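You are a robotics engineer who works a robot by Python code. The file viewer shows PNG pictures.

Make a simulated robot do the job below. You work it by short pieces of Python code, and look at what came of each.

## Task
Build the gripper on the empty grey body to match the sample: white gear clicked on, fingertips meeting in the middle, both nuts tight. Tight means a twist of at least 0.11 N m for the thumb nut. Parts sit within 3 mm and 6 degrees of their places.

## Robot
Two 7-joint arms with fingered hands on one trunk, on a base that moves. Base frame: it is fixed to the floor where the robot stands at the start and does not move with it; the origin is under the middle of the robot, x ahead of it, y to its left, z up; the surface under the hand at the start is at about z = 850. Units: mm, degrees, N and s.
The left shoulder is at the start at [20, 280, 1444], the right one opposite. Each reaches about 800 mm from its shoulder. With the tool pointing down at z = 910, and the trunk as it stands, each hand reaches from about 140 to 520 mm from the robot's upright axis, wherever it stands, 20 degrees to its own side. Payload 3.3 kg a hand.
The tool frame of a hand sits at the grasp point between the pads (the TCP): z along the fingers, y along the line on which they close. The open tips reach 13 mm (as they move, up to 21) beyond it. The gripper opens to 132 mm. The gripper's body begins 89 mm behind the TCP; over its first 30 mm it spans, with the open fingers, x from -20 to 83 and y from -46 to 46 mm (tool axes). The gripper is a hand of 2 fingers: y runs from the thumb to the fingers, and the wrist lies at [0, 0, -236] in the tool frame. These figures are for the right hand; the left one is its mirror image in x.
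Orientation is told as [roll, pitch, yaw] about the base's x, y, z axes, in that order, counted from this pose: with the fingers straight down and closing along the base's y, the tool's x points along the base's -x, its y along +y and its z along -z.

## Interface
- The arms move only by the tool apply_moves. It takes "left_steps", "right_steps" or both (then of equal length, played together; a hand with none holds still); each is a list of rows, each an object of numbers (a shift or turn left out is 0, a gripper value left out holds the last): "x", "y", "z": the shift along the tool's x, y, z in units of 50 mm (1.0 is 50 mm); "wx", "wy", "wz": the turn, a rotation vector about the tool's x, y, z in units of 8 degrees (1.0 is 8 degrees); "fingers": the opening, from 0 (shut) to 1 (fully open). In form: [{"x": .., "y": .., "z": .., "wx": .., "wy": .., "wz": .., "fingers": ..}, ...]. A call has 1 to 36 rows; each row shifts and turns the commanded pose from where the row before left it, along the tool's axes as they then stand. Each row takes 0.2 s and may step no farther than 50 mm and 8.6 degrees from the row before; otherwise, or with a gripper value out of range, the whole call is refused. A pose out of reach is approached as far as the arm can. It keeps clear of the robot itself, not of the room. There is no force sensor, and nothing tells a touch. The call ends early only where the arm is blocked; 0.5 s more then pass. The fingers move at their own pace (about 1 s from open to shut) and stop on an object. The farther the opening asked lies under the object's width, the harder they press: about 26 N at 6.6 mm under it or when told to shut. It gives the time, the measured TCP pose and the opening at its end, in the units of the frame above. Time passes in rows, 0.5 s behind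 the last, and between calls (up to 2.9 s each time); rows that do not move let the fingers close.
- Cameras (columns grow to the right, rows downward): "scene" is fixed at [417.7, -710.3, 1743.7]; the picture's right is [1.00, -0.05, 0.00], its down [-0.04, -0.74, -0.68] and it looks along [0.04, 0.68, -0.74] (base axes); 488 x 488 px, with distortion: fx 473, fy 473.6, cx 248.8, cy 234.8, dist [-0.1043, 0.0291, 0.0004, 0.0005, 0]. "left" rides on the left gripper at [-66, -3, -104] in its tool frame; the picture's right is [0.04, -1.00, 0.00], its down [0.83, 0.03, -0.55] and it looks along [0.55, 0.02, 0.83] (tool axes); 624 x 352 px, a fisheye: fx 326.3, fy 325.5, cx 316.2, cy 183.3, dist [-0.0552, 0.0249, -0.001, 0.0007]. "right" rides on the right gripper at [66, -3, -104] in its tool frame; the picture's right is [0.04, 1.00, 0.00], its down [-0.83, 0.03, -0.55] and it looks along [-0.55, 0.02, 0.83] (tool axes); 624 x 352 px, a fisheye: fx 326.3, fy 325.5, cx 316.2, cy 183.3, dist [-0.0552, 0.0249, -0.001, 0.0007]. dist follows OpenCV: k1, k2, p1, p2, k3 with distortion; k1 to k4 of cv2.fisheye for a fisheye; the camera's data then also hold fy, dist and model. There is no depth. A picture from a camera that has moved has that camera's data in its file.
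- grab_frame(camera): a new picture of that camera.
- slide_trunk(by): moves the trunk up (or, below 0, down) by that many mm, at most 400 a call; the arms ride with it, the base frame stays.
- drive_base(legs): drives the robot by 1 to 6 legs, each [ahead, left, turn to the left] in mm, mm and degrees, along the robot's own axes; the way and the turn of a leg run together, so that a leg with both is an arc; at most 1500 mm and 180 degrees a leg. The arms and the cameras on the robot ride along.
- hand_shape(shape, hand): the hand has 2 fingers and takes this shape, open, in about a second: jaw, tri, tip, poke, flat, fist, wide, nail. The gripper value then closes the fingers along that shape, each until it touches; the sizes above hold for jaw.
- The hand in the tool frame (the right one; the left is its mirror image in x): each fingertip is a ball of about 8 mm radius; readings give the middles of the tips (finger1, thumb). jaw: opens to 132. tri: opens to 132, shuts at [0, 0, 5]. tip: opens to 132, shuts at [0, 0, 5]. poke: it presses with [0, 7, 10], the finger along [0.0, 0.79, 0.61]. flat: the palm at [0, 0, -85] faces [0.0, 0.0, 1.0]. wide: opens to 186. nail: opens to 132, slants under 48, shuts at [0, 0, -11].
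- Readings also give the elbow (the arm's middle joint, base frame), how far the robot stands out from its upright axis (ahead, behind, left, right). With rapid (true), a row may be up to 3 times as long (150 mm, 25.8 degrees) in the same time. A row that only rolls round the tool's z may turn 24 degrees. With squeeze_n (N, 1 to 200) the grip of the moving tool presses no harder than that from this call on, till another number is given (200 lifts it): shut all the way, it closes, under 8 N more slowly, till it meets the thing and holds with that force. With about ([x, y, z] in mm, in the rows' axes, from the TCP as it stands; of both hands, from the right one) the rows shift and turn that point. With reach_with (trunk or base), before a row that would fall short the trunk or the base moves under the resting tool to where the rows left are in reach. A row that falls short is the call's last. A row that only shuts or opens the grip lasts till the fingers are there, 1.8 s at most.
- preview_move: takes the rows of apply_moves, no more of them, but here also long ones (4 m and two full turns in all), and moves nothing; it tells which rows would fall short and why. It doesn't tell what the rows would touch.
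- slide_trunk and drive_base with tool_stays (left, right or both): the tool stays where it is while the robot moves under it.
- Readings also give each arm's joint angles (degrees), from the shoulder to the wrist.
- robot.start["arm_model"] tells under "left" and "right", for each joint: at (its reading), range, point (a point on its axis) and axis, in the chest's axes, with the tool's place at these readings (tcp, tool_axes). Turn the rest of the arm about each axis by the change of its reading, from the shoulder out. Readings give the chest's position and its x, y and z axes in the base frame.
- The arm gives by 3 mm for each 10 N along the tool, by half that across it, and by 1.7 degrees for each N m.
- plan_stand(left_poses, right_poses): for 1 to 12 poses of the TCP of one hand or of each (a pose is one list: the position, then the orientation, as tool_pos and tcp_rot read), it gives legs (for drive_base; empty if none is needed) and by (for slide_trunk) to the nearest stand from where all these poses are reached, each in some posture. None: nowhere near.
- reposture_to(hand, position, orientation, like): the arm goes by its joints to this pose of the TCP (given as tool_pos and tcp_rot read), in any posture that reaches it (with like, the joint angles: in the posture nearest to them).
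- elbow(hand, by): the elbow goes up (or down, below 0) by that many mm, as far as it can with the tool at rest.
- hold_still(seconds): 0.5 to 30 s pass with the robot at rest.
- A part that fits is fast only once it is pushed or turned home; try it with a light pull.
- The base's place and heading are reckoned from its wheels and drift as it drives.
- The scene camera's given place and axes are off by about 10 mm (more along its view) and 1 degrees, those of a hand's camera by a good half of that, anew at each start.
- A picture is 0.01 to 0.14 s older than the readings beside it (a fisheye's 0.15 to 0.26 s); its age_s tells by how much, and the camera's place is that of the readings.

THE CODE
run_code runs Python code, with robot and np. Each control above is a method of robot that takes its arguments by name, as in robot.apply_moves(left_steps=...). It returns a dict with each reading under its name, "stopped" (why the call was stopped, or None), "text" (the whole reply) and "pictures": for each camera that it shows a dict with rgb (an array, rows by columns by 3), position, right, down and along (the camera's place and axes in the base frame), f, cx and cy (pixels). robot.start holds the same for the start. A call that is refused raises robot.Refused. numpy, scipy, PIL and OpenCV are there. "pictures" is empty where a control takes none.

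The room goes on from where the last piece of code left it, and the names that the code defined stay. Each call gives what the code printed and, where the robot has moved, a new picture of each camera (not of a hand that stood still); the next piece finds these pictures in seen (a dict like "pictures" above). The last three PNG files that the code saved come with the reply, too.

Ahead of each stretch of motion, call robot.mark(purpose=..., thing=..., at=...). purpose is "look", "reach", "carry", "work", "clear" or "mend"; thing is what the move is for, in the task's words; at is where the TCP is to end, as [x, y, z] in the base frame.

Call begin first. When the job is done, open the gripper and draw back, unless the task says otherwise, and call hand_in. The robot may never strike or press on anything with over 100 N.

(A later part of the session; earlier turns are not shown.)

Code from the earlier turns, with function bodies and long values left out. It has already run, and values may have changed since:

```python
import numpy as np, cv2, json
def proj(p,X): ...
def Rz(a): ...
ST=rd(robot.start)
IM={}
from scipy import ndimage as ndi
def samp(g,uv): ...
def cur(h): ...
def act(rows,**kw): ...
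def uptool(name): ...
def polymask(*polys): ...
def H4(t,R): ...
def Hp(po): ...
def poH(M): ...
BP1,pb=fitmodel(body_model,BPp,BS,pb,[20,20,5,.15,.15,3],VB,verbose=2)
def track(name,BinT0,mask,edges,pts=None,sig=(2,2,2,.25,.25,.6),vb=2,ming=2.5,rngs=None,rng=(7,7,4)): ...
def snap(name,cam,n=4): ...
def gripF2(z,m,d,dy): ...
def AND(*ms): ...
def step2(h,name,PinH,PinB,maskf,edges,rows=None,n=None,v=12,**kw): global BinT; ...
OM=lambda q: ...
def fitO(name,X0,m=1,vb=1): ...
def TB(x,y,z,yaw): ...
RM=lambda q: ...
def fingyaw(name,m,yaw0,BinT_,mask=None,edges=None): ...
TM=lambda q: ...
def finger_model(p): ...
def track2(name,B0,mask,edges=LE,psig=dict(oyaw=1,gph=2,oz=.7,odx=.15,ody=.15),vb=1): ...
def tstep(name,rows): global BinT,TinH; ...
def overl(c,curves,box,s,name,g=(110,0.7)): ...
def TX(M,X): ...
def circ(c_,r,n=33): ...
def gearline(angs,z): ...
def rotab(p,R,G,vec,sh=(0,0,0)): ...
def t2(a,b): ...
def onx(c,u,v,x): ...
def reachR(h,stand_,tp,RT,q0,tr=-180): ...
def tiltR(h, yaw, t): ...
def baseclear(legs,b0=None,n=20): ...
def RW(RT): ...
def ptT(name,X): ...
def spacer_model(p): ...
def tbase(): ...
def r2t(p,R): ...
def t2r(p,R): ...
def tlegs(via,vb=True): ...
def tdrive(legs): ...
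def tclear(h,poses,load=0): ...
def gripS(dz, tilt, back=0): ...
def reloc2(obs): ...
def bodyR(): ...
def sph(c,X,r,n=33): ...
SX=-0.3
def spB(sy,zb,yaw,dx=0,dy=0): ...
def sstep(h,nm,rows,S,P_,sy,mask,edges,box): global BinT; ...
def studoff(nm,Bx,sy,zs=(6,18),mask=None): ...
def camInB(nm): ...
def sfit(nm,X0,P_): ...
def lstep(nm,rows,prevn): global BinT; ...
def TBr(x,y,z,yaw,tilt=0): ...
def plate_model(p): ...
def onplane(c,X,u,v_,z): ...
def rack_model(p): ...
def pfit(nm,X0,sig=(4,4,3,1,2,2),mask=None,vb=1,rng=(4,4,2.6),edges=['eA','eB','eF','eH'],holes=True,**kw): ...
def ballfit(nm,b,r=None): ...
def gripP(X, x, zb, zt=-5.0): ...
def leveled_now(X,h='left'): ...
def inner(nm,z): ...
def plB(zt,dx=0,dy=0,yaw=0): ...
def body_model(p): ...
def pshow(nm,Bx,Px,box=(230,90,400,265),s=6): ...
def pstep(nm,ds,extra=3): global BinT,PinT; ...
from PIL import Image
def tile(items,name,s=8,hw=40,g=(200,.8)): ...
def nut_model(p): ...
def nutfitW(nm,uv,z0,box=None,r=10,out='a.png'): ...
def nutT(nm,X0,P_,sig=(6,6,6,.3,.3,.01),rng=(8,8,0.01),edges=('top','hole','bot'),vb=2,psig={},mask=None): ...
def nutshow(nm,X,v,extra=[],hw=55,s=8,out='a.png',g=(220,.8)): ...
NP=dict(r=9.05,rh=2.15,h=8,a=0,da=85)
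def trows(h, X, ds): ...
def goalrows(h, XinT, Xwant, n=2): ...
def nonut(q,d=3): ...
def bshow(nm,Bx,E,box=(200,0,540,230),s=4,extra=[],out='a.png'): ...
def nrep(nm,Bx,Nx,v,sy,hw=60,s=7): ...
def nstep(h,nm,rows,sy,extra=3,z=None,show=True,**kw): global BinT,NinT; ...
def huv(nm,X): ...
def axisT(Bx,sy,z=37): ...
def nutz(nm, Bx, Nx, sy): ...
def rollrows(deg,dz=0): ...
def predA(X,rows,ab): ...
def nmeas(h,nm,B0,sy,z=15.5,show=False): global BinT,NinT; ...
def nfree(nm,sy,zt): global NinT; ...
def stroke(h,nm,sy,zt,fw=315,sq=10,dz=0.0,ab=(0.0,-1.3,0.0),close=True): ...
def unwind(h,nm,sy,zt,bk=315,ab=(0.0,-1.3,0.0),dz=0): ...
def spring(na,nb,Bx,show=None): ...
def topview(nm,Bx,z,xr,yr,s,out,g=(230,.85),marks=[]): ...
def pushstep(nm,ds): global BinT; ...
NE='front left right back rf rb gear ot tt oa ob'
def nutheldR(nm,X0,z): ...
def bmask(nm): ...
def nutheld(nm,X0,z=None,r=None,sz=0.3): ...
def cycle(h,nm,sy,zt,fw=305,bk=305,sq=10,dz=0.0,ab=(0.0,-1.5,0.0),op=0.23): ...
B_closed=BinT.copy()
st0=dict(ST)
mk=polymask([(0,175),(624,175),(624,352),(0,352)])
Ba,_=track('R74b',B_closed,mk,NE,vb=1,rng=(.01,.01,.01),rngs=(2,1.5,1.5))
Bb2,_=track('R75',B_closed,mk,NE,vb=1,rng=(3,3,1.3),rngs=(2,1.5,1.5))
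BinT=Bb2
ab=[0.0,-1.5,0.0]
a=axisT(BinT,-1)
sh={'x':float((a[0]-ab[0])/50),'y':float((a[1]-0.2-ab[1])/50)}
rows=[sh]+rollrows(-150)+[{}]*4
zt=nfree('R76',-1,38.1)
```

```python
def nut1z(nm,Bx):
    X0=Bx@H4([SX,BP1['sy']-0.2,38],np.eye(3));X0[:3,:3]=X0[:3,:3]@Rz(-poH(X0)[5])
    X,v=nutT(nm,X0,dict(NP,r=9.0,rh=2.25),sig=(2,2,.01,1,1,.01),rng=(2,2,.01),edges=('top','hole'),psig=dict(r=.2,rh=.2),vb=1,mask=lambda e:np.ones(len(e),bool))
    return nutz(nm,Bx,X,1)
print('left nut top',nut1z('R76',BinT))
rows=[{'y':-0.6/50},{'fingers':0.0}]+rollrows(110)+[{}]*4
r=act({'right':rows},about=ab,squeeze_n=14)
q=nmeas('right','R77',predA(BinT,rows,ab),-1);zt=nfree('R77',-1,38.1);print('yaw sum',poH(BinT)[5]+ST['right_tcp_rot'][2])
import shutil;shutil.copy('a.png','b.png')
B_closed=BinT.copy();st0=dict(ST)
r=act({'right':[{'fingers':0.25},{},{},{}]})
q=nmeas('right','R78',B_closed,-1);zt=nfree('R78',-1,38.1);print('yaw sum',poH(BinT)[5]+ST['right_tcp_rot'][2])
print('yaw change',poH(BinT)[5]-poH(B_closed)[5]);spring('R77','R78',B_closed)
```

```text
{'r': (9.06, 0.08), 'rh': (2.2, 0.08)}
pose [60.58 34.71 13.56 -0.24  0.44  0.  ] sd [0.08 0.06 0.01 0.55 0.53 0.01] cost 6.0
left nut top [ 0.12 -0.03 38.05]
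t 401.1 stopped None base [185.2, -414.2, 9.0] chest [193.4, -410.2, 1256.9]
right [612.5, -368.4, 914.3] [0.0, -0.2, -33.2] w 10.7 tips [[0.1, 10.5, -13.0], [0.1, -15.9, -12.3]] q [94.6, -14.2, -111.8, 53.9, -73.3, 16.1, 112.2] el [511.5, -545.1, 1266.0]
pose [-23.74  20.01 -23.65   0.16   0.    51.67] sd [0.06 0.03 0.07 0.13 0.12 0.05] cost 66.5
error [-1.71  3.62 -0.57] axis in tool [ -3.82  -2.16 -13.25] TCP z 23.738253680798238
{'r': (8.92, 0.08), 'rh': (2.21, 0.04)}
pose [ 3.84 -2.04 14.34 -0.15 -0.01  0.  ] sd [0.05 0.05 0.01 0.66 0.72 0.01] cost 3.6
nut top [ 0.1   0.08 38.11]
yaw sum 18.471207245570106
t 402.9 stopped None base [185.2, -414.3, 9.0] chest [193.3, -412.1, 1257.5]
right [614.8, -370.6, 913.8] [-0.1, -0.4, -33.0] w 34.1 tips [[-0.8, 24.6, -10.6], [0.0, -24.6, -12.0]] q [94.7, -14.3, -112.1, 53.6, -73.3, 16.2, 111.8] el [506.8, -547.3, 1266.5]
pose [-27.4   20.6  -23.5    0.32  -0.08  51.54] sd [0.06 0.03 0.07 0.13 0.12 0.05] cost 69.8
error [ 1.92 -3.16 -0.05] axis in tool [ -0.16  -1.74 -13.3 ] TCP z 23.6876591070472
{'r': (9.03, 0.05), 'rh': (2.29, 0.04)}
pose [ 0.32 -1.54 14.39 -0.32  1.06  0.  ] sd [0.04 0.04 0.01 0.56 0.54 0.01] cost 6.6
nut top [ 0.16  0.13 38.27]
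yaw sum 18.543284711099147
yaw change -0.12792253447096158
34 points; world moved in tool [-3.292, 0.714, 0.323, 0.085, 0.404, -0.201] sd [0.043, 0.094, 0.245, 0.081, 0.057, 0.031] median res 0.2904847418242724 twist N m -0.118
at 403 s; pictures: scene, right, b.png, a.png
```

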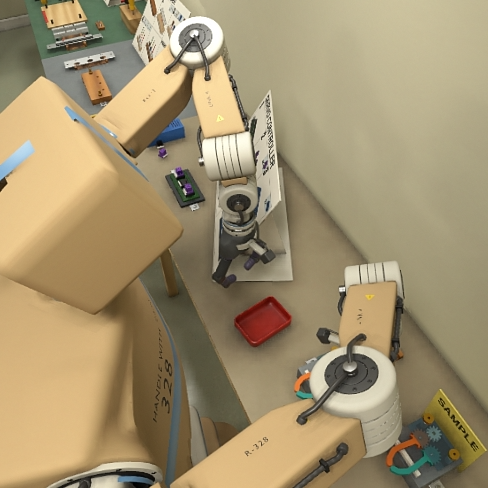

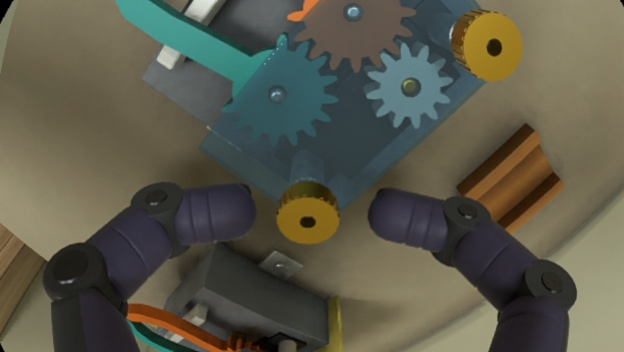

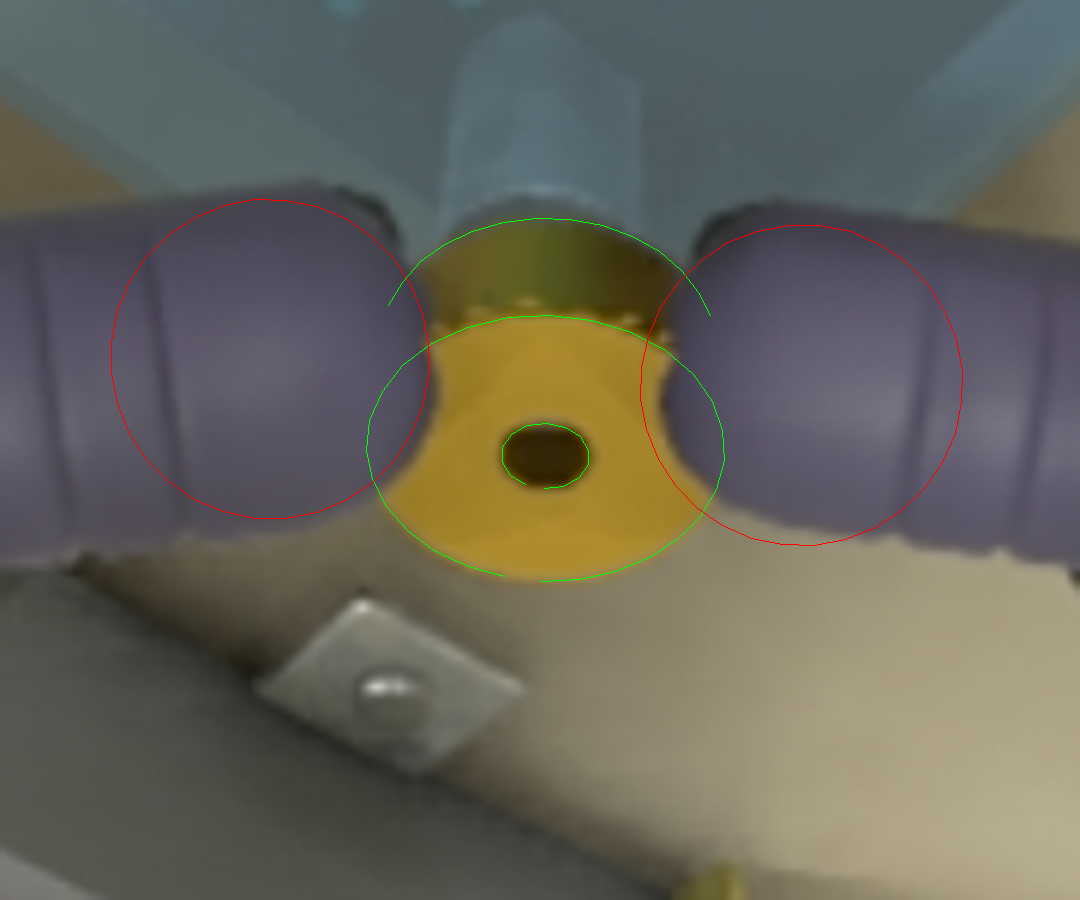

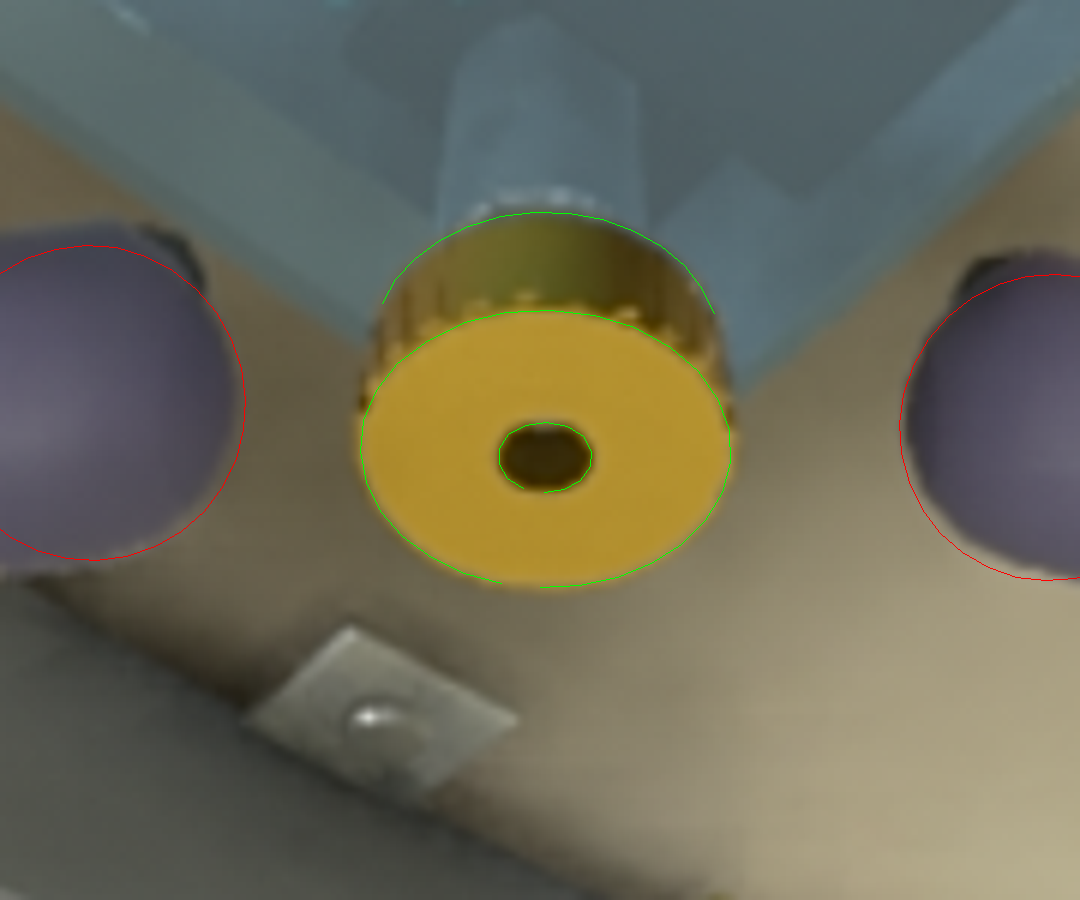

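```python
def knurl(nm,B0,sy,zt=38.1):
    Bx,_=track(nm,B0,bmask(nm),NE,vb=0,rng=(.01,.01,.01),rngs=(2,1.5,1.5));c=uptool(nm)
    X0=Bx@H4([SX,sy*(BP1['sy']-0.2),zt],np.eye(3));X0[:3,:3]=X0[:3,:3]@Rz(-poH(X0)[5])
    X,v=nutT(nm,X0,dict(NP,r=9.0,rh=2.25),sig=(2,2,.01,.3,.3,.01),rng=(2,2,.01),edges=('top','hole'),psig=dict(r=.2,rh=.2),vb=0)
    o=TX(np.linalg.inv(Bx),X[:3,3]);d=TX(np.linalg.inv(Bx),c['position'])-o;a0=np.degrees(np.arctan2(d[1],d[0]))
    an=np.arange(a0-60,a0+60,0.5);g=np.asarray(c['rgb'],float)[...,:2].mean(2)
    s=np.mean([samp(g,proj(c,TX(Bx,o+np.c_[r_*np.cos(np.radians(an)),r_*np.sin(np.radians(an)),0*an]))) for r_ in(9.3,9.5,9.7)],0)
    s-=ndi.gaussian_filter1d(s,16,mode='nearest');s*=np.hanning(len(s))
    F={n:(s*np.exp(-1j*n*np.radians(an))).sum() for n in range(16,40)};nb=max(F,key=lambda n:abs(F[n]))
    print(nm,'best n',nb,{n:(round(abs(F[n])),round(float(-np.degrees(np.angle(F[n]))/n%(360/n)),1)) for n in(20,22,24,26)})
for nm,po in(('R74',[-38.37,-2.56,-23.65,0.17,0.13,90.26]),('R75',[-35.26,-3.2,-23.94,0.13,0.12,91.56]),('R76',[30.61,15.87,-24.37,-0.09,-0.43,-58.57]),('R77',[-23.74,20.01,-23.65,0.16,0.,51.67]),('R78',[-27.4,20.6,-23.5,0.32,-0.08,51.54]),
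             ('R70',[-25.84,-27.11,-25.09,-0.17,0.47,133.62]),('R69',[-35.38,1.57,-25.68,0.15,0.36,85.58])):
    knurl(nm,Hp(po),-1,zt=40.6 if nm in('R69','R70') else 38.1)
```

```text
R74 best n 25 {20: (160, 7.1), 22: (286, 14.8), 24: (392, 5.9), 26: (388, 12.0)}
R75 best n 25 {20: (158, 11.0), 22: (317, 0.7), 24: (461, 7.4), 26: (424, 13.3)}
R76 best n 25 {20: (75, 11.3), 22: (342, 1.6), 24: (639, 6.7), 26: (622, 10.9)}
R77 best n 25 {20: (67, 4.9), 22: (240, 4.1), 24: (519, 14.6), 26: (573, 9.3)}
R78 best n 25 {20: (103, 17.4), 22: (311, 6.1), 24: (688, 0.7), 26: (731, 10.1)}
R70 best n 25 {20: (338, 2.5), 22: (675, 9.4), 24: (1276, 13.6), 26: (1301, 2.8)}
R69 best n 26 {20: (62, 2.9), 22: (200, 8.6), 24: (394, 0.3), 26: (469, 7.3)}
at 403 s; pictures: none, as the robot has not moved
```

```python
def knurl(nm,B0,sy,zt=38.1):
    Bx,_=track(nm,B0,bmask(nm),NE,vb=0,rng=(.01,.01,.01),rngs=(2,1.5,1.5));c=uptool(nm)
    X0=Bx@H4([SX,sy*(BP1['sy']-0.2),zt],np.eye(3));X0[:3,:3]=X0[:3,:3]@Rz(-poH(X0)[5])
    X,v=nutT(nm,X0,dict(NP,r=9.0,rh=2.25),sig=(2,2,.01,.3,.3,.01),rng=(2,2,.01),edges=('top','hole'),psig=dict(r=.2,rh=.2),vb=0)
    o=TX(np.linalg.inv(Bx),X[:3,3]);d=TX(np.linalg.inv(Bx),c['position'])-o;a0=np.degrees(np.arctan2(d[1],d[0]))
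    an=np.arange(a0-75,a0+75,0.5);g=np.asarray(c['rgb'],float)[...,:2].mean(2)
    s=np.mean([samp(g,proj(c,TX(Bx,o+np.c_[r_*np.cos(np.radians(an)),r_*np.sin(np.radians(an)),0*an]))) for r_ in(9.3,9.5,9.7)],0)
    s-=ndi.gaussian_filter1d(s,16,mode='nearest');s*=np.hanning(len(s))
    F={n:(s*np.exp(-1j*n*np.radians(an))).sum() for n in np.arange(20,30,.25)};nb=max(F,key=lambda n:abs(F[n]))
    print(nm,'az',round(a0),'best n',nb,{n:(round(abs(F[n])),round(float(-np.degrees(np.angle(F[n]))/n%(360/n)),1)) for n in(24,25,26)},nutz(nm,Bx,X,sy))
for nm,po in(('R69',[-35.38,1.57,-25.68,0.15,0.36,85.58]),('R70',[-25.84,-27.11,-25.09,-0.17,0.47,133.62]),('R74',[-38.37,-2.56,-23.65,0.17,0.13,90.26]),('R75',[-35.26,-3.2,-23.94,0.13,0.12,91.56]),('R76',[30.61,15.87,-24.37,-0.09,-0.43,-58.57]),('R77',[-23.74,20.01,-23.65,0.16,0.,51.67]),('R78',[-27.4,20.6,-23.5,0.32,-0.08,51.54])):
    knurl(nm,Hp(po),-1,zt=40.6 if nm in('R69','R70') else 38.1)
```

```text
R69 az 96 best n 25.75 {24: (433, 0.3), 25: (510, 4.0), 26: (527, 7.3)} [ 0.12  0.01 40.54]
R70 az 46 best n 25.0 {24: (1568, 13.5), 25: (1784, 0.8), 26: (1629, 2.9)} [ 0.24 -0.23 40.7 ]
R74 az 89 best n 25.0 {24: (433, 6.0), 25: (464, 9.1), 26: (439, 12.0)} [ 0.14 -0.   38.08]
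R75 az 88 best n 24.75 {24: (550, 7.4), 25: (570, 10.4), 26: (487, 13.2)} [ 0.07 -0.   38.19]
R76 az -121 best n 25.0 {24: (771, 6.8), 25: (861, 1.7), 26: (757, 10.8)} [ 0.39 -0.24 37.99]
R77 az 128 best n 25.5 {24: (588, 14.7), 25: (679, 4.7), 26: (667, 9.3)} [ 0.09  0.07 38.1 ]
R78 az 129 best n 25.25 {24: (817, 0.7), 25: (961, 5.6), 26: (904, 10.1)} [ 0.16  0.13 38.27]
at 403 s; pictures: none, as the robot has not moved
```

```python
rows=[{'fingers':0.0},{'wz':12/8},{'wz':15/8},{'wz':10.5/8}]+[{}]*4
r=act({'right':rows},about=ab,squeeze_n=14)
q=nmeas('right','R79',predA(BinT,rows,ab),-1);print('yaw sum',poH(BinT)[5]+ST['right_tcp_rot'][2]);B_closed=BinT.copy()
knurl('R79',BinT,-1)
r=act({'right':[{'fingers':0.25},{},{},{}]})
q=nmeas('right','R80',B_closed,-1);zt=nfree('R80',-1,38.1);print('yaw sum',poH(BinT)[5]+ST['right_tcp_rot'][2])
print('yaw change',poH(BinT)[5]-poH(B_closed)[5]);spring('R79','R80',B_closed);knurl('R80',BinT,-1)
```

```text
t 405.7 stopped None base [185.2, -414.3, 9.0] chest [194.4, -410.1, 1266.1]
right [615.2, -371.0, 914.0] [0.0, 0.0, -70.1] w 10.8 tips [[-0.5, 11.0, -10.8], [0.4, -16.1, -12.3]] q [91.7, -14.3, -108.3, 50.2, -76.1, 12.3, 145.4] el [508.3, -545.7, 1263.4]
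pose [-34.75  -0.52 -23.97   0.24   0.3   88.87] sd [0.06 0.03 0.08 0.14 0.08 0.04] cost 83.2
error [-0.18  0.41  0.43] axis in tool [ -0.67  -1.33 -12.89] TCP z 24.118152858408394
yaw sum 18.768202417078555
R79 az 92 best n 25.0 {24: (464, 9.1), 25: (510, 12.2), 26: (450, 1.2)} [ 0.02  0.   38.09]
t 407.5 stopped None base [185.2, -414.3, 9.0] chest [194.1, -410.4, 1266.1]
right [615.1, -371.0, 914.2] [-0.1, -0.1, -70.4] w 32.5 tips [[0.2, 25.7, -11.0], [0.0, -23.9, -12.3]] q [91.6, -14.3, -108.3, 50.2, -76.1, 12.2, 145.6] el [508.3, -545.7, 1263.4]
pose [-34.85  -0.25 -23.72   0.02   0.3   89.06] sd [0.06 0.03 0.08 0.13 0.08 0.04] cost 81.0
error [-0.38 -0.2  -0.39] axis in tool [ -0.43  -0.94 -13.27] TCP z 23.730176708460302
{'r': (8.99, 0.05), 'rh': (2.25, 0.04)}
pose [ 0.52 -0.89 14.36 -0.21  0.48 -0.  ] sd [0.04 0.04 0.01 0.55 0.54 0.01] cost 6.0
nut top [ 0.04  0.   38.21]
yaw sum 18.664687158145682
yaw change 0.1964847410671382
48 points; world moved in tool [-0.186, 0.385, 0.255, 0.02, 0.034, 0.204] sd [0.017, 0.022, 0.05, 0.032, 0.026, 0.013] median res 0.07798487595903225 twist N m 0.120
R80 az 92 best n 25.25 {24: (619, 10.1), 25: (700, 13.4), 26: (661, 2.5)} [ 0.04  0.   38.2 ]
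at 408 s; pictures: scene, right, a.png
```

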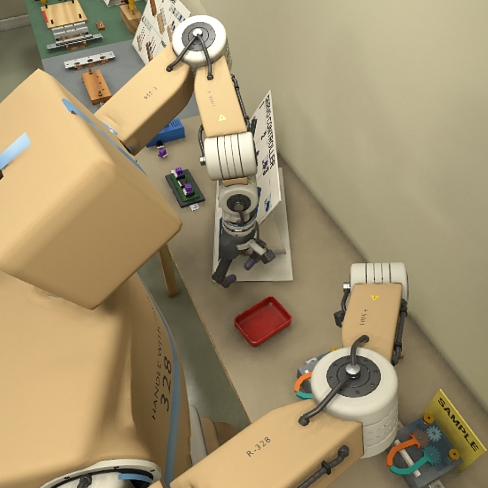

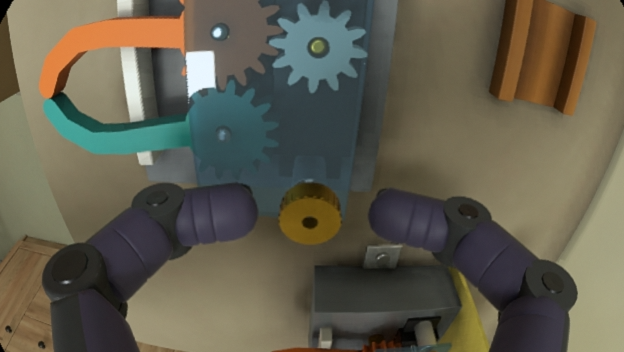

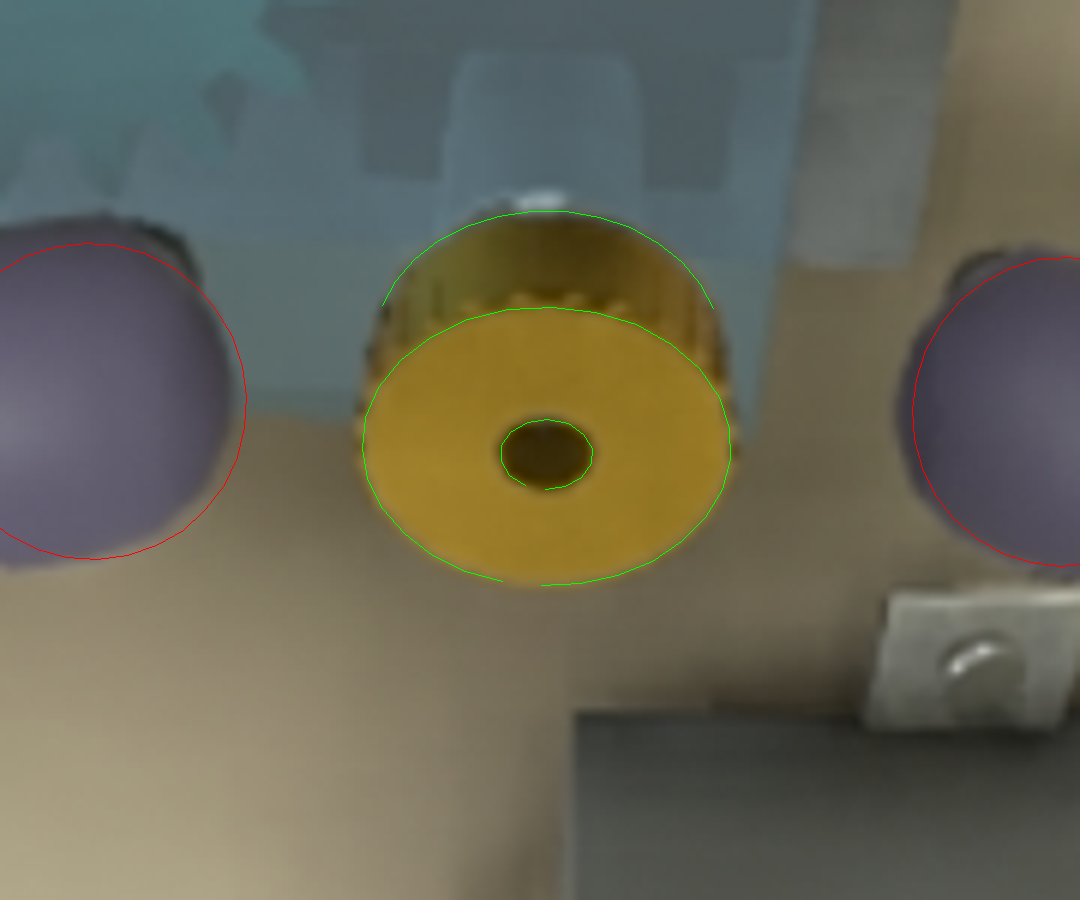

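```python
a=axisT(BinT,-1)
rows=[{'x':float((a[0]-ab[0])/50),'y':float((a[1]-ab[1])/50)}]+rollrows(-58)+[{},{'fingers':0.0},{},{},{},{}]
r=act({'right':rows},about=ab,squeeze_n=16)
q=nmeas('right','R81',predA(BinT,rows,ab),-1);print('yaw sum',poH(BinT)[5]+ST['right_tcp_rot'][2]);knurl('R81',BinT,-1);zt=nfree('R81',-1,38.1)
```

```text
t 411.3 stopped None base [185.2, -414.3, 9.0] chest [193.1, -410.8, 1259.5]
right [614.1, -370.7, 913.8] [-0.3, 0.0, -12.7] w 11.8 tips [[0.8, 11.9, -10.7], [0.3, -15.7, -13.0]] q [99.9, -15.2, -123.0, 59.6, -62.7, 24.8, 100.3] el [508.1, -543.7, 1287.8]
pose [-17.55  29.08 -24.09   0.24  -0.27  31.13] sd [0.05 0.04 0.06 0.1  0.11 0.05] cost 70.2
error [-0.44  0.13  0.51] axis in tool [ -0.36  -1.49 -12.75] TCP z 24.237141713300648
yaw sum 18.43233673703931
R81 az 149 best n 25.25 {24: (843, 10.6), 25: (943, 1.6), 26: (886, 7.1)} [ 0.06  0.11 38.13]
{'r': (8.87, 0.08), 'rh': (2.23, 0.04)}
pose [ 0.39 -1.37 13.84  0.    0.39  0.  ] sd [0.04 0.05 0.01 0.64 0.77 0.01] cost 2.9
nut top [ 0.07  0.11 38.13]
at 411 s; pictures: scene, right, a.png
```

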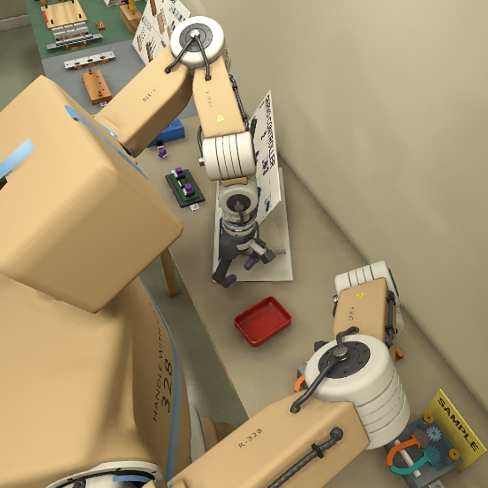

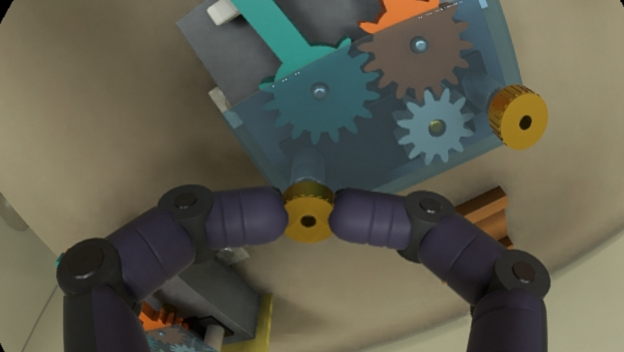

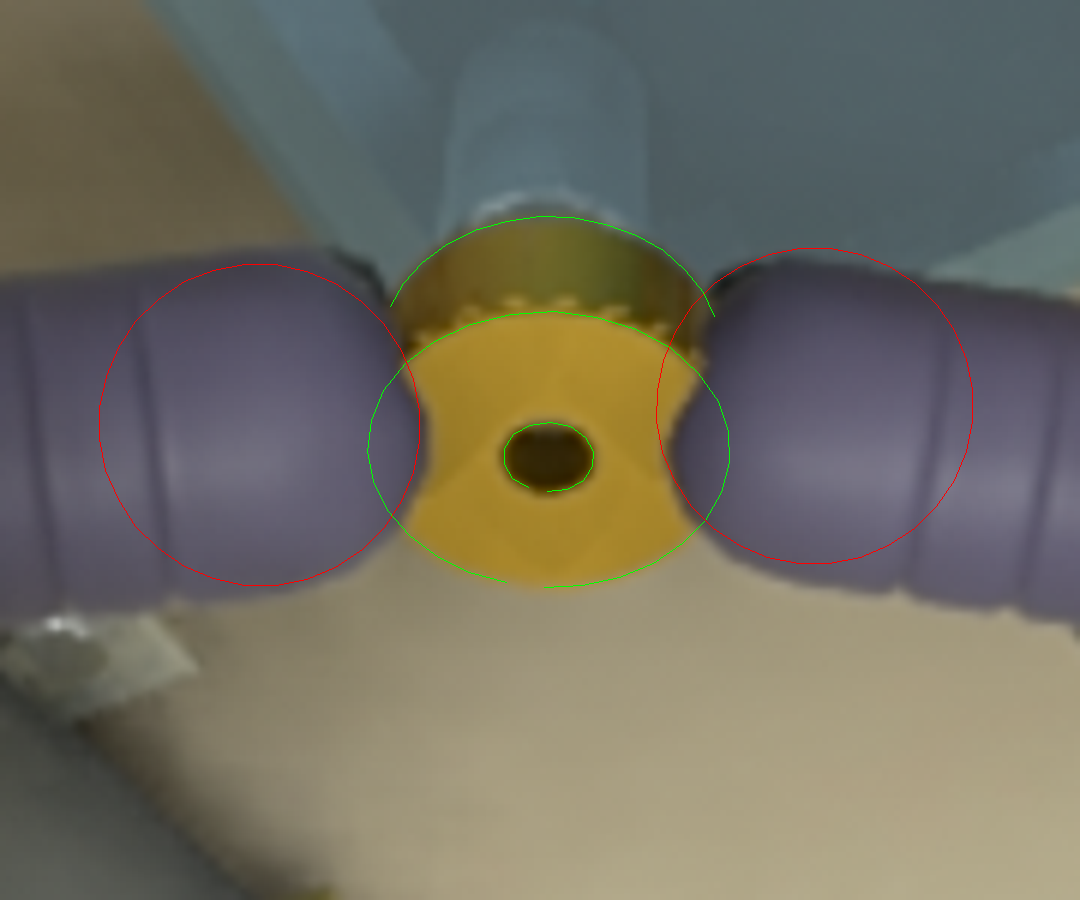

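```python
rows=[{'wz':9/8},{'wz':12/8},{'wz':12/8},{'wz':12/8}]+[{}]*4
r=act({'right':rows},about=ab)
q=nmeas('right','R82',predA(BinT,rows,ab),-1);print('yaw sum',poH(BinT)[5]+ST['right_tcp_rot'][2]);B_closed=BinT.copy()
knurl('R82',BinT,-1);zt=nfree('R82',-1,38.1)
```

```text
t 413.0 stopped None base [185.2, -414.3, 9.0] chest [192.9, -410.5, 1259.5]
right [613.9, -371.6, 913.8] [-0.1, 0.1, -57.5] w 10.7 tips [[0.1, 12.2, -10.4], [-0.1, -15.4, -12.1]] q [94.5, -14.2, -112.0, 52.9, -73.4, 16.5, 135.5] el [510.1, -545.4, 1265.7]
pose [-33.07   6.67 -24.3    0.14   0.12  76.02] sd [0.05 0.03 0.08 0.11 0.09 0.04] cost 76.6
error [0.68 1.14 0.15] axis in tool [ -1.19  -2.09 -12.61] TCP z 24.387680270914043
yaw sum 18.515627927562278
R82 az 104 best n 25.25 {24: (556, 10.0), 25: (631, 13.8), 26: (608, 3.4)} [ 0.1   0.03 38.15]
{'r': (8.93, 0.08), 'rh': (2.26, 0.04)}
pose [ 1.24 -1.98 13.7  -0.26 -0.22 -0.  ] sd [0.04 0.05 0.01 0.64 0.78 0.01] cost 2.9
nut top [ 0.1   0.03 38.15]
at 413 s; pictures: scene, right, a.png
```

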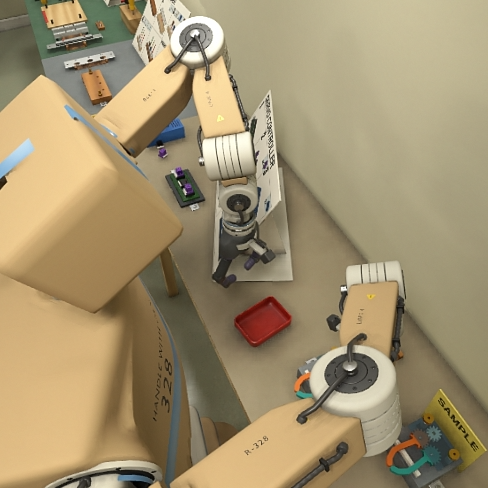

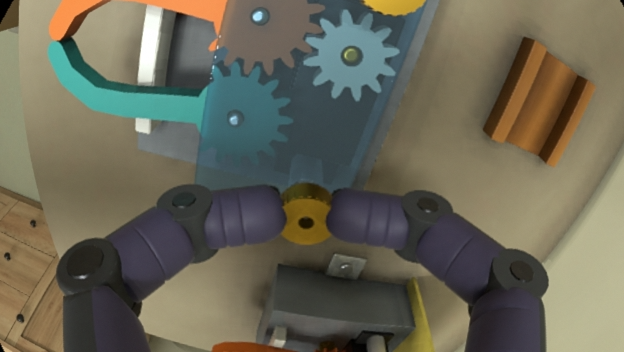

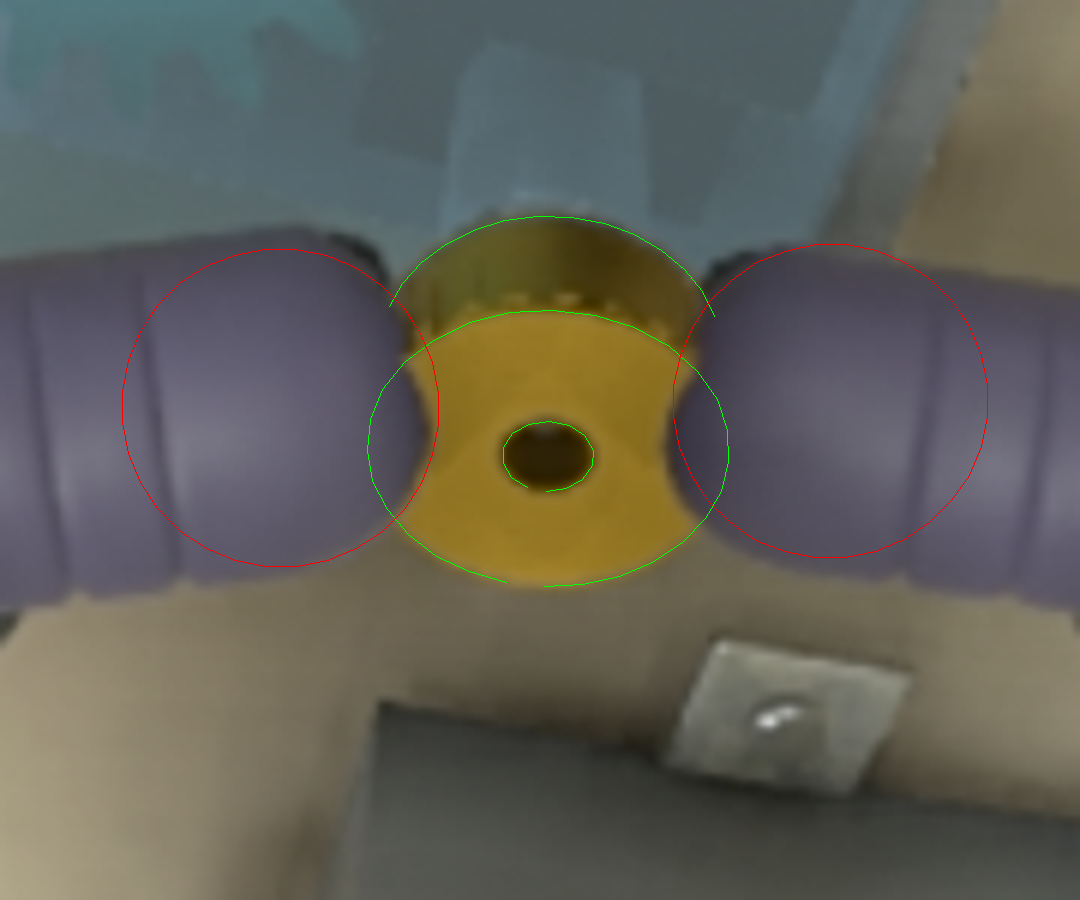

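```python
POS={'R74':[-38.37,-2.56,-23.65,0.17,0.13,90.26],'R75':[-35.26,-3.2,-23.94,0.13,0.12,91.56],'R76':[30.61,15.87,-24.37,-0.09,-0.43,-58.57],'R77':[-23.74,20.01,-23.65,0.16,0.,51.67],'R78':[-27.4,20.6,-23.5,0.32,-0.08,51.54],
'R79':[-34.75,-0.52,-23.97,0.24,0.3,88.87],'R80':[-34.85,-0.25,-23.72,0.02,0.3,89.06],'R81':[-17.55,29.08,-24.09,0.24,-0.27,31.13],'R82':[-33.07,6.67,-24.3,0.14,0.12,76.02]}
q=snap('R82','right',40)
def face(nm,Bx,sy,s=16,R_=11,gain=900):
    c=uptool(nm);xs=np.arange(-R_,R_,1/s);XX,YY=np.meshgrid(xs,-xs)
    uv=proj(c,TX(Bx,np.c_[XX.ravel()+SX+0.2,YY.ravel()+sy*(BP1['sy']-0.1),np.full(XX.size,38.1)])).astype(np.float32).reshape(*XX.shape,2)
    g=np.log(np.asarray(c['rgb'],np.float32)[...,:2].mean(2)+5);a=cv2.remap(g,uv[...,0],uv[...,1],cv2.INTER_CUBIC)
    rr=np.hypot(XX,YY);ye=cv2.remap((c['rgb'][...,1]-c['rgb'][...,2]).astype(np.float32),uv[...,0],uv[...,1],cv2.INTER_LINEAR)>50
    m=ndi.binary_erosion((rr<8.8)&(rr>2.5)&ye,iterations=6).astype(float)
    lo=ndi.gaussian_filter(a*m,s*1.2)/np.maximum(ndi.gaussian_filter(m,s*1.2),1e-3)
    return np.clip(128+(a-lo)*m*gain*5,0,255).astype(np.uint8)
names=['R75','R76','R78','R80','R81','R82']
F=[face(n,Hp(POS[n]),-1,s=20) for n in names]
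Image.fromarray(np.vstack([np.hstack(F[:3]),np.hstack(F[3:])])).save('a.png')
```

```text
at 413 s; pictures: a.png
```

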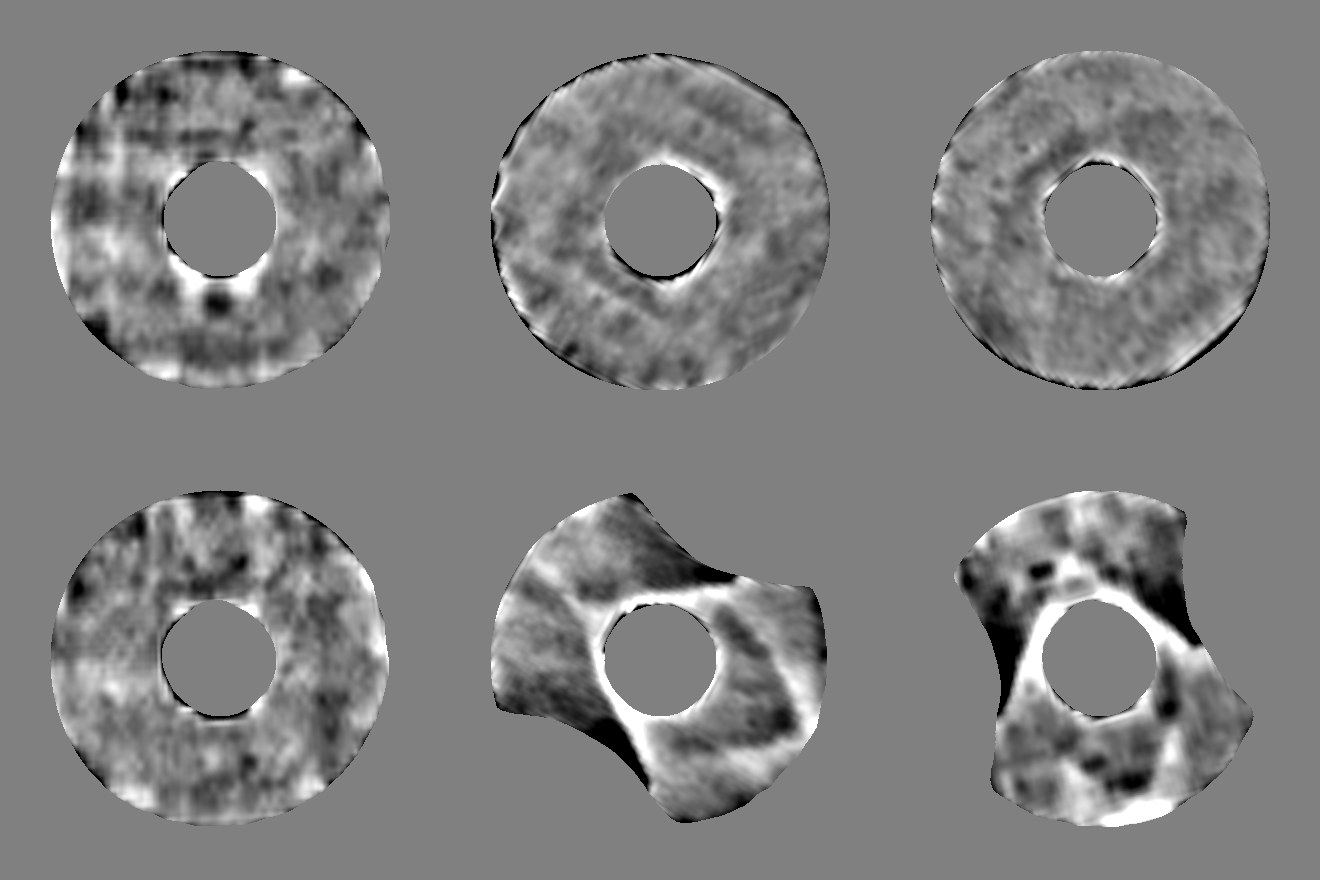

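```python
rows=[{'wz':7.5/8}]+[{}]*4
r=act({'right':rows},about=ab)
q=nmeas('right','R83',predA(BinT,rows,ab),-1);print('yaw sum',poH(BinT)[5]+ST['right_tcp_rot'][2]);B_closed=BinT.copy()
knurl('R82',Hp(POS['R82']),-1);knurl('R83',BinT,-1)
tile([('R82',(306,212)),('R83',(306,212))],'a.png',s=9,hw=38,g=(170,.9))
```

```text
t 414.1 stopped None base [185.2, -414.3, 9.0] chest [192.7, -411.0, 1259.5]
right [614.2, -371.8, 914.0] [-0.1, -0.1, -64.8] w 10.7 tips [[0.1, 12.2, -10.4], [-0.1, -15.4, -12.1]] q [93.7, -14.5, -110.3, 51.4, -75.0, 15.1, 141.5] el [511.4, -544.7, 1264.1]
pose [-34.06   2.3  -24.48   0.26   0.22  83.41] sd [0.05 0.03 0.08 0.12 0.09 0.04] cost 79.9
error [ 0.03 -0.15  0.26] axis in tool [ -1.13  -1.93 -12.35] TCP z 24.64621017719481
yaw sum 18.606537918507783
R82 az 104 best n 25.25 {24: (554, 10.0), 25: (631, 13.8), 26: (608, 3.4)} [ 0.1   0.02 38.14]
R83 az 97 best n 25.25 {24: (454, 9.5), 25: (527, 12.9), 26: (517, 2.1)} [ 0.02  0.   38.18]
at 414 s; pictures: scene, right, a.png
```

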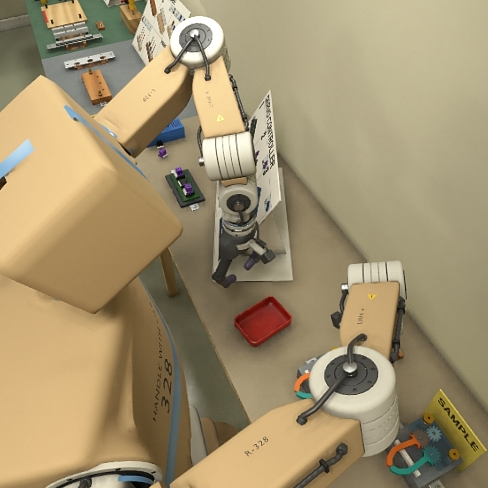

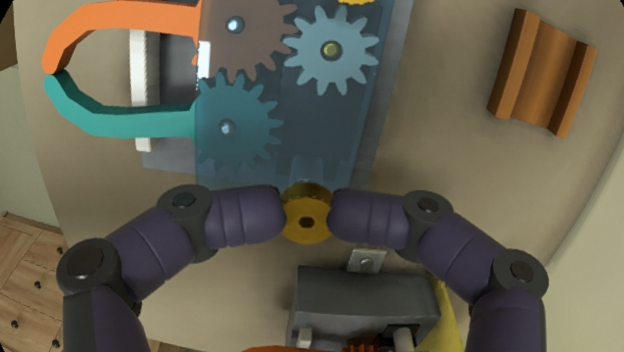

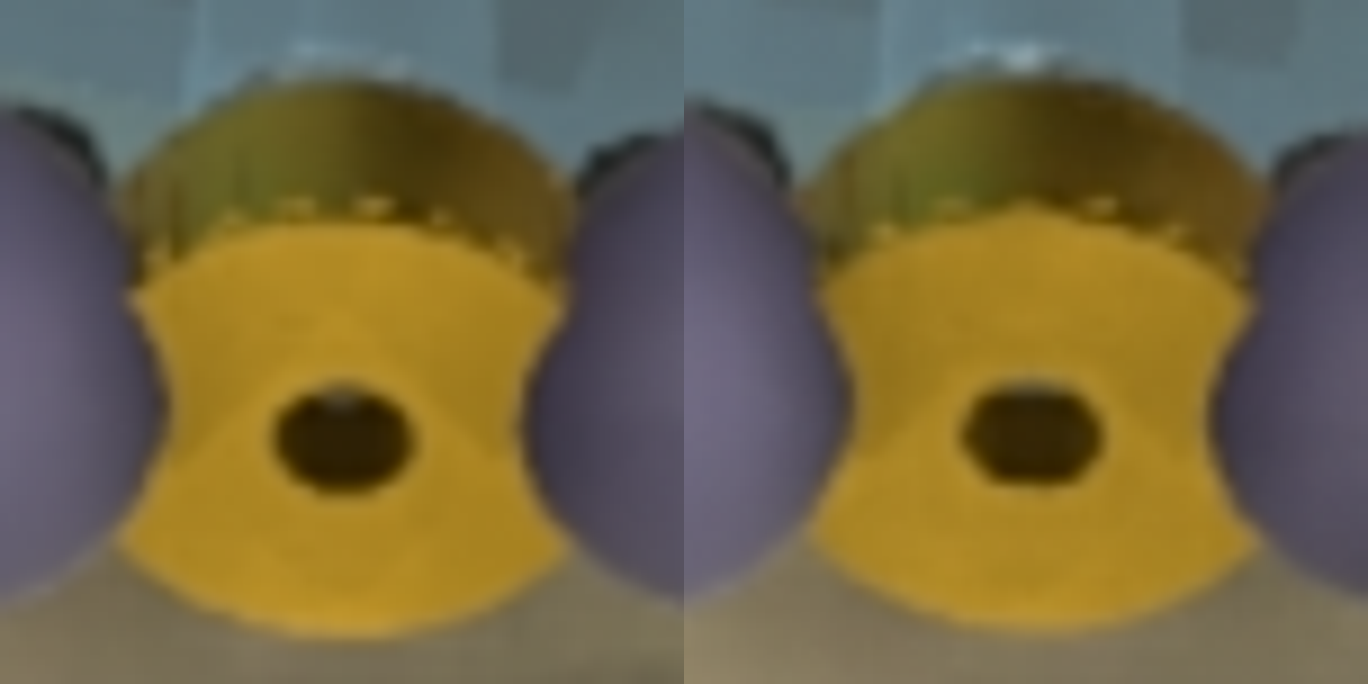

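```python
rows=[{},{},{'wz':6/8},{'wz':6/8}]+[{}]*4
r=act({'right':rows},about=ab,squeeze_n=20)
q=nmeas('right','R84',predA(BinT,rows,ab),-1);print('yaw sum',poH(BinT)[5]+ST['right_tcp_rot'][2]);B_closed=BinT.copy()
knurl('R84',BinT,-1)
robot.mark(purpose='clear',thing='thumb nut on the right stud',at=[float(x) for x in cur('right')[0]+[0,0,60]])
r=act({'right':[{'fingers':0.27},{},{},{}]})
q=nmeas('right','R85',B_closed,-1);zt=nfree('R85',-1,38.1);print('yaw sum',poH(BinT)[5]+ST['right_tcp_rot'][2])
print('yaw change',poH(BinT)[5]-poH(B_closed)[5]);spring('R84','R85',B_closed);knurl('R85',BinT,-1)
```

```text
t 415.8 stopped None base [185.2, -414.2, 9.0] chest [193.5, -408.9, 1257.9]
right [615.3, -368.4, 913.3] [-0.1, -0.1, -77.0] w 10.3 tips [[0.5, 9.6, -11.9], [-0.2, -16.3, -13.0]] q [92.3, -14.8, -107.6, 49.1, -77.1, 12.8, 151.4] el [507.7, -543.0, 1259.6]
pose [-31.23  -5.66 -24.06  -0.03   0.22  95.64] sd [0.05 0.03 0.08 0.13 0.08 0.04] cost 79.3
error [ 0.94  2.65 -0.59] axis in tool [ -3.86  -2.36 -12.96] TCP z 24.054455970800472
yaw sum 18.64118965449869
R84 az 84 best n 25.0 {24: (469, 9.3), 25: (494, 12.4), 26: (465, 1.3)} [ 0.04 -0.   38.17]
t 417.8 stopped None base [185.2, -414.2, 9.0] chest [194.2, -411.0, 1259.1]
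right [617.3, -372.2, 913.4] [-0.1, -0.2, -77.1] w 37.0 tips [[0.7, 26.1, -10.8], [-0.3, -25.7, -12.0]] q [92.3, -14.6, -107.6, 49.2, -77.2, 12.8, 151.3] el [511.2, -540.6, 1259.3]
pose [-34.58  -5.97 -23.9    0.14   0.17  95.7 ] sd [0.06 0.03 0.09 0.14 0.08 0.04] cost 75.3
error [-0.05 -3.29 -0.06] axis in tool [ -0.63  -2.64 -13.02] TCP z 23.992244479942947
{'r': (9.06, 0.04), 'rh': (2.25, 0.04)}
pose [ 0.79 -2.57 14.11  0.12  0.86 -0.  ] sd [0.04 0.03 0.01 0.53 0.54 0.01] cost 6.7
nut top [ 0.07 -0.01 38.28]
yaw sum 18.60057893024974
yaw change 0.05938927575104458
47 points; world moved in tool [-3.249, -0.181, -0.018, -0.001, 0.18, 0.104] sd [0.045, 0.07, 0.162, 0.079, 0.094, 0.044] median res 0.22381057610010657 twist N m 0.061
R85 az 84 best n 25.0 {24: (420, 10.1), 25: (464, 13.1), 26: (411, 2.0)} [ 0.08 -0.01 38.27]
at 418 s; pictures: scene, right, a.png
```

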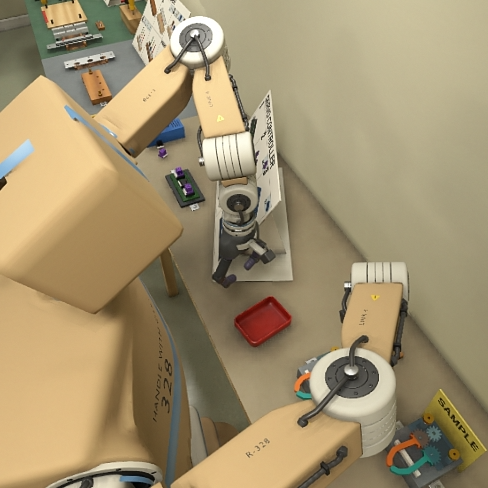

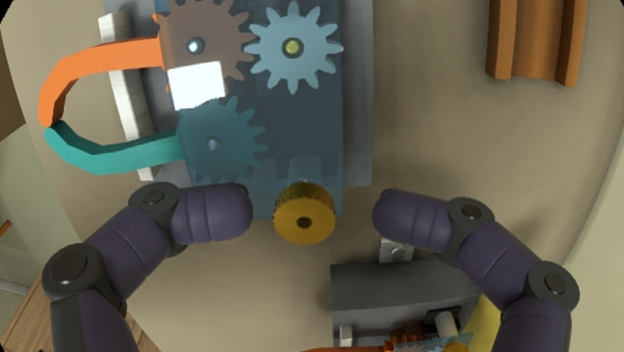

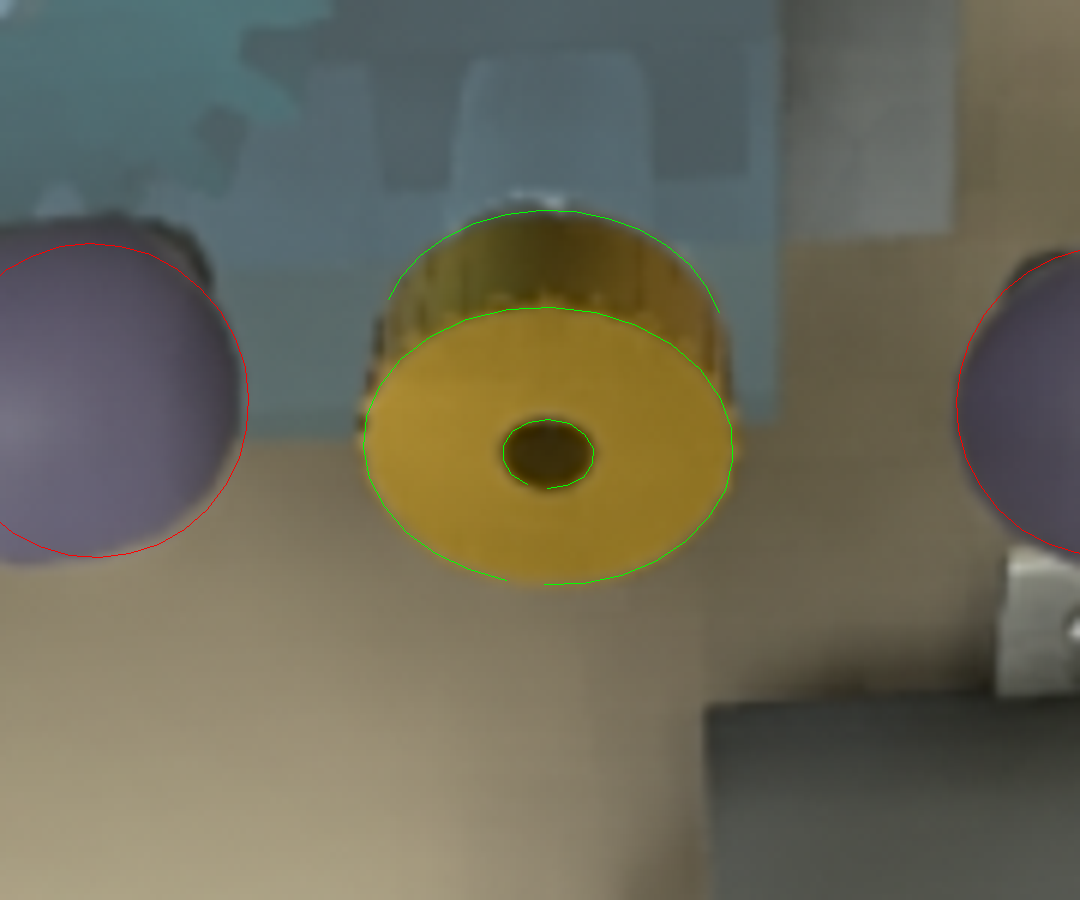

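```python
L=[k for k in IM if k[0]=='R' and IM[k]['st']['right_shape']=='nail' and k[1:].isdigit()]
def tm(ref,img,uv,guess,hw=13,rg=22):
    a=np.asarray(ref,np.float32);b=np.asarray(img,np.float32)
    f=lambda x:(x[...,2]-x[...,1])/(x.mean(2)+10)*200   # purple against grey: free of the light's level
    a=f(a);b=f(b);u,v=uv;t=a[v-hw:v+hw+1,u-hw:u+hw+1];gu,gv=guess
    y0=max(gv-rg-hw,0);x0=max(gu-rg-hw,0)
    s=cv2.matchTemplate(b[y0:gv+rg+hw+1,x0:gu+rg+hw+1],t,cv2.TM_CCOEFF_NORMED);j,i=np.unravel_index(s.argmax(),s.shape)
    if not(0<i<s.shape[1]-1 and 0<j<s.shape[0]-1): return np.array([np.nan]*3)
    di=0.5*(s[j,i-1]-s[j,i+1])/(s[j,i-1]-2*s[j,i]+s[j,i+1]);dj=0.5*(s[j-1,i]-s[j+1,i])/(s[j-1,i]-2*s[j,i]+s[j+1,i])
    return np.array([x0+i+di+hw,y0+j+dj+hw,s.max()])
ref=IM['R62']['rgb']
im=Image.fromarray(np.clip(ref*1.8,0,255).astype(np.uint8)).crop((40,160,580,352)).resize((1620,576),Image.BICUBIC);im.save('a.png')
im=Image.fromarray(np.clip(IM['R84']['rgb']*1.8,0,255).astype(np.uint8)).crop((40,160,580,352)).resize((1620,576),Image.BICUBIC);im.save('b.png')
print([(k,IM[k]['st']['right_grip_width']) for k in L])
```

```text
[('R21', 44.8), ('R22', 24.7), ('R23', 5.9), ('R24', 5.1), ('R25', 5.2), ('R26', 5.2), ('R27', 5.2), ('R28', 5.2), ('R29', 5.3), ('R30', 3.6), ('R31', 3.6), ('R32', 3.6), ('R33', 3.6), ('R34', 3.5), ('R35', 3.5), ('R36', 4.0), ('R37', 3.3), ('R38', 3.3), ('R39', 3.3), ('R40', 23.3), ('R41', 30.0), ('R42', 30.0), ('R43', 30.0), ('R44', 30.0), ('R58', 31.3), ('R59', 31.3), ('R60', 12.7), ('R61', 11.4), ('R62', 11.2), ('R63', 7.1), ('R64', 6.1), ('R65', 6.1), ('R66', 6.1), ('R67', 6.1), ('R68', 5.9), ('R69', 5.9), ('R70', 28.2), ('R71', 30.7), ('R72', 31.5), ('R73', 30.0), ('R74', 9.3), ('R75', 33.6), ('R76', 33.7), ('R77', 10.7), ('R78', 34.1),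 ('R79', 10.8), ('R80', 32.5), ('R81', 11.8), ('R82', 10.7), ('R83', 10.7), ('R84', 10.3), ('R85', 37.0)]
at 418 s; pictures: a.png, b.png
```

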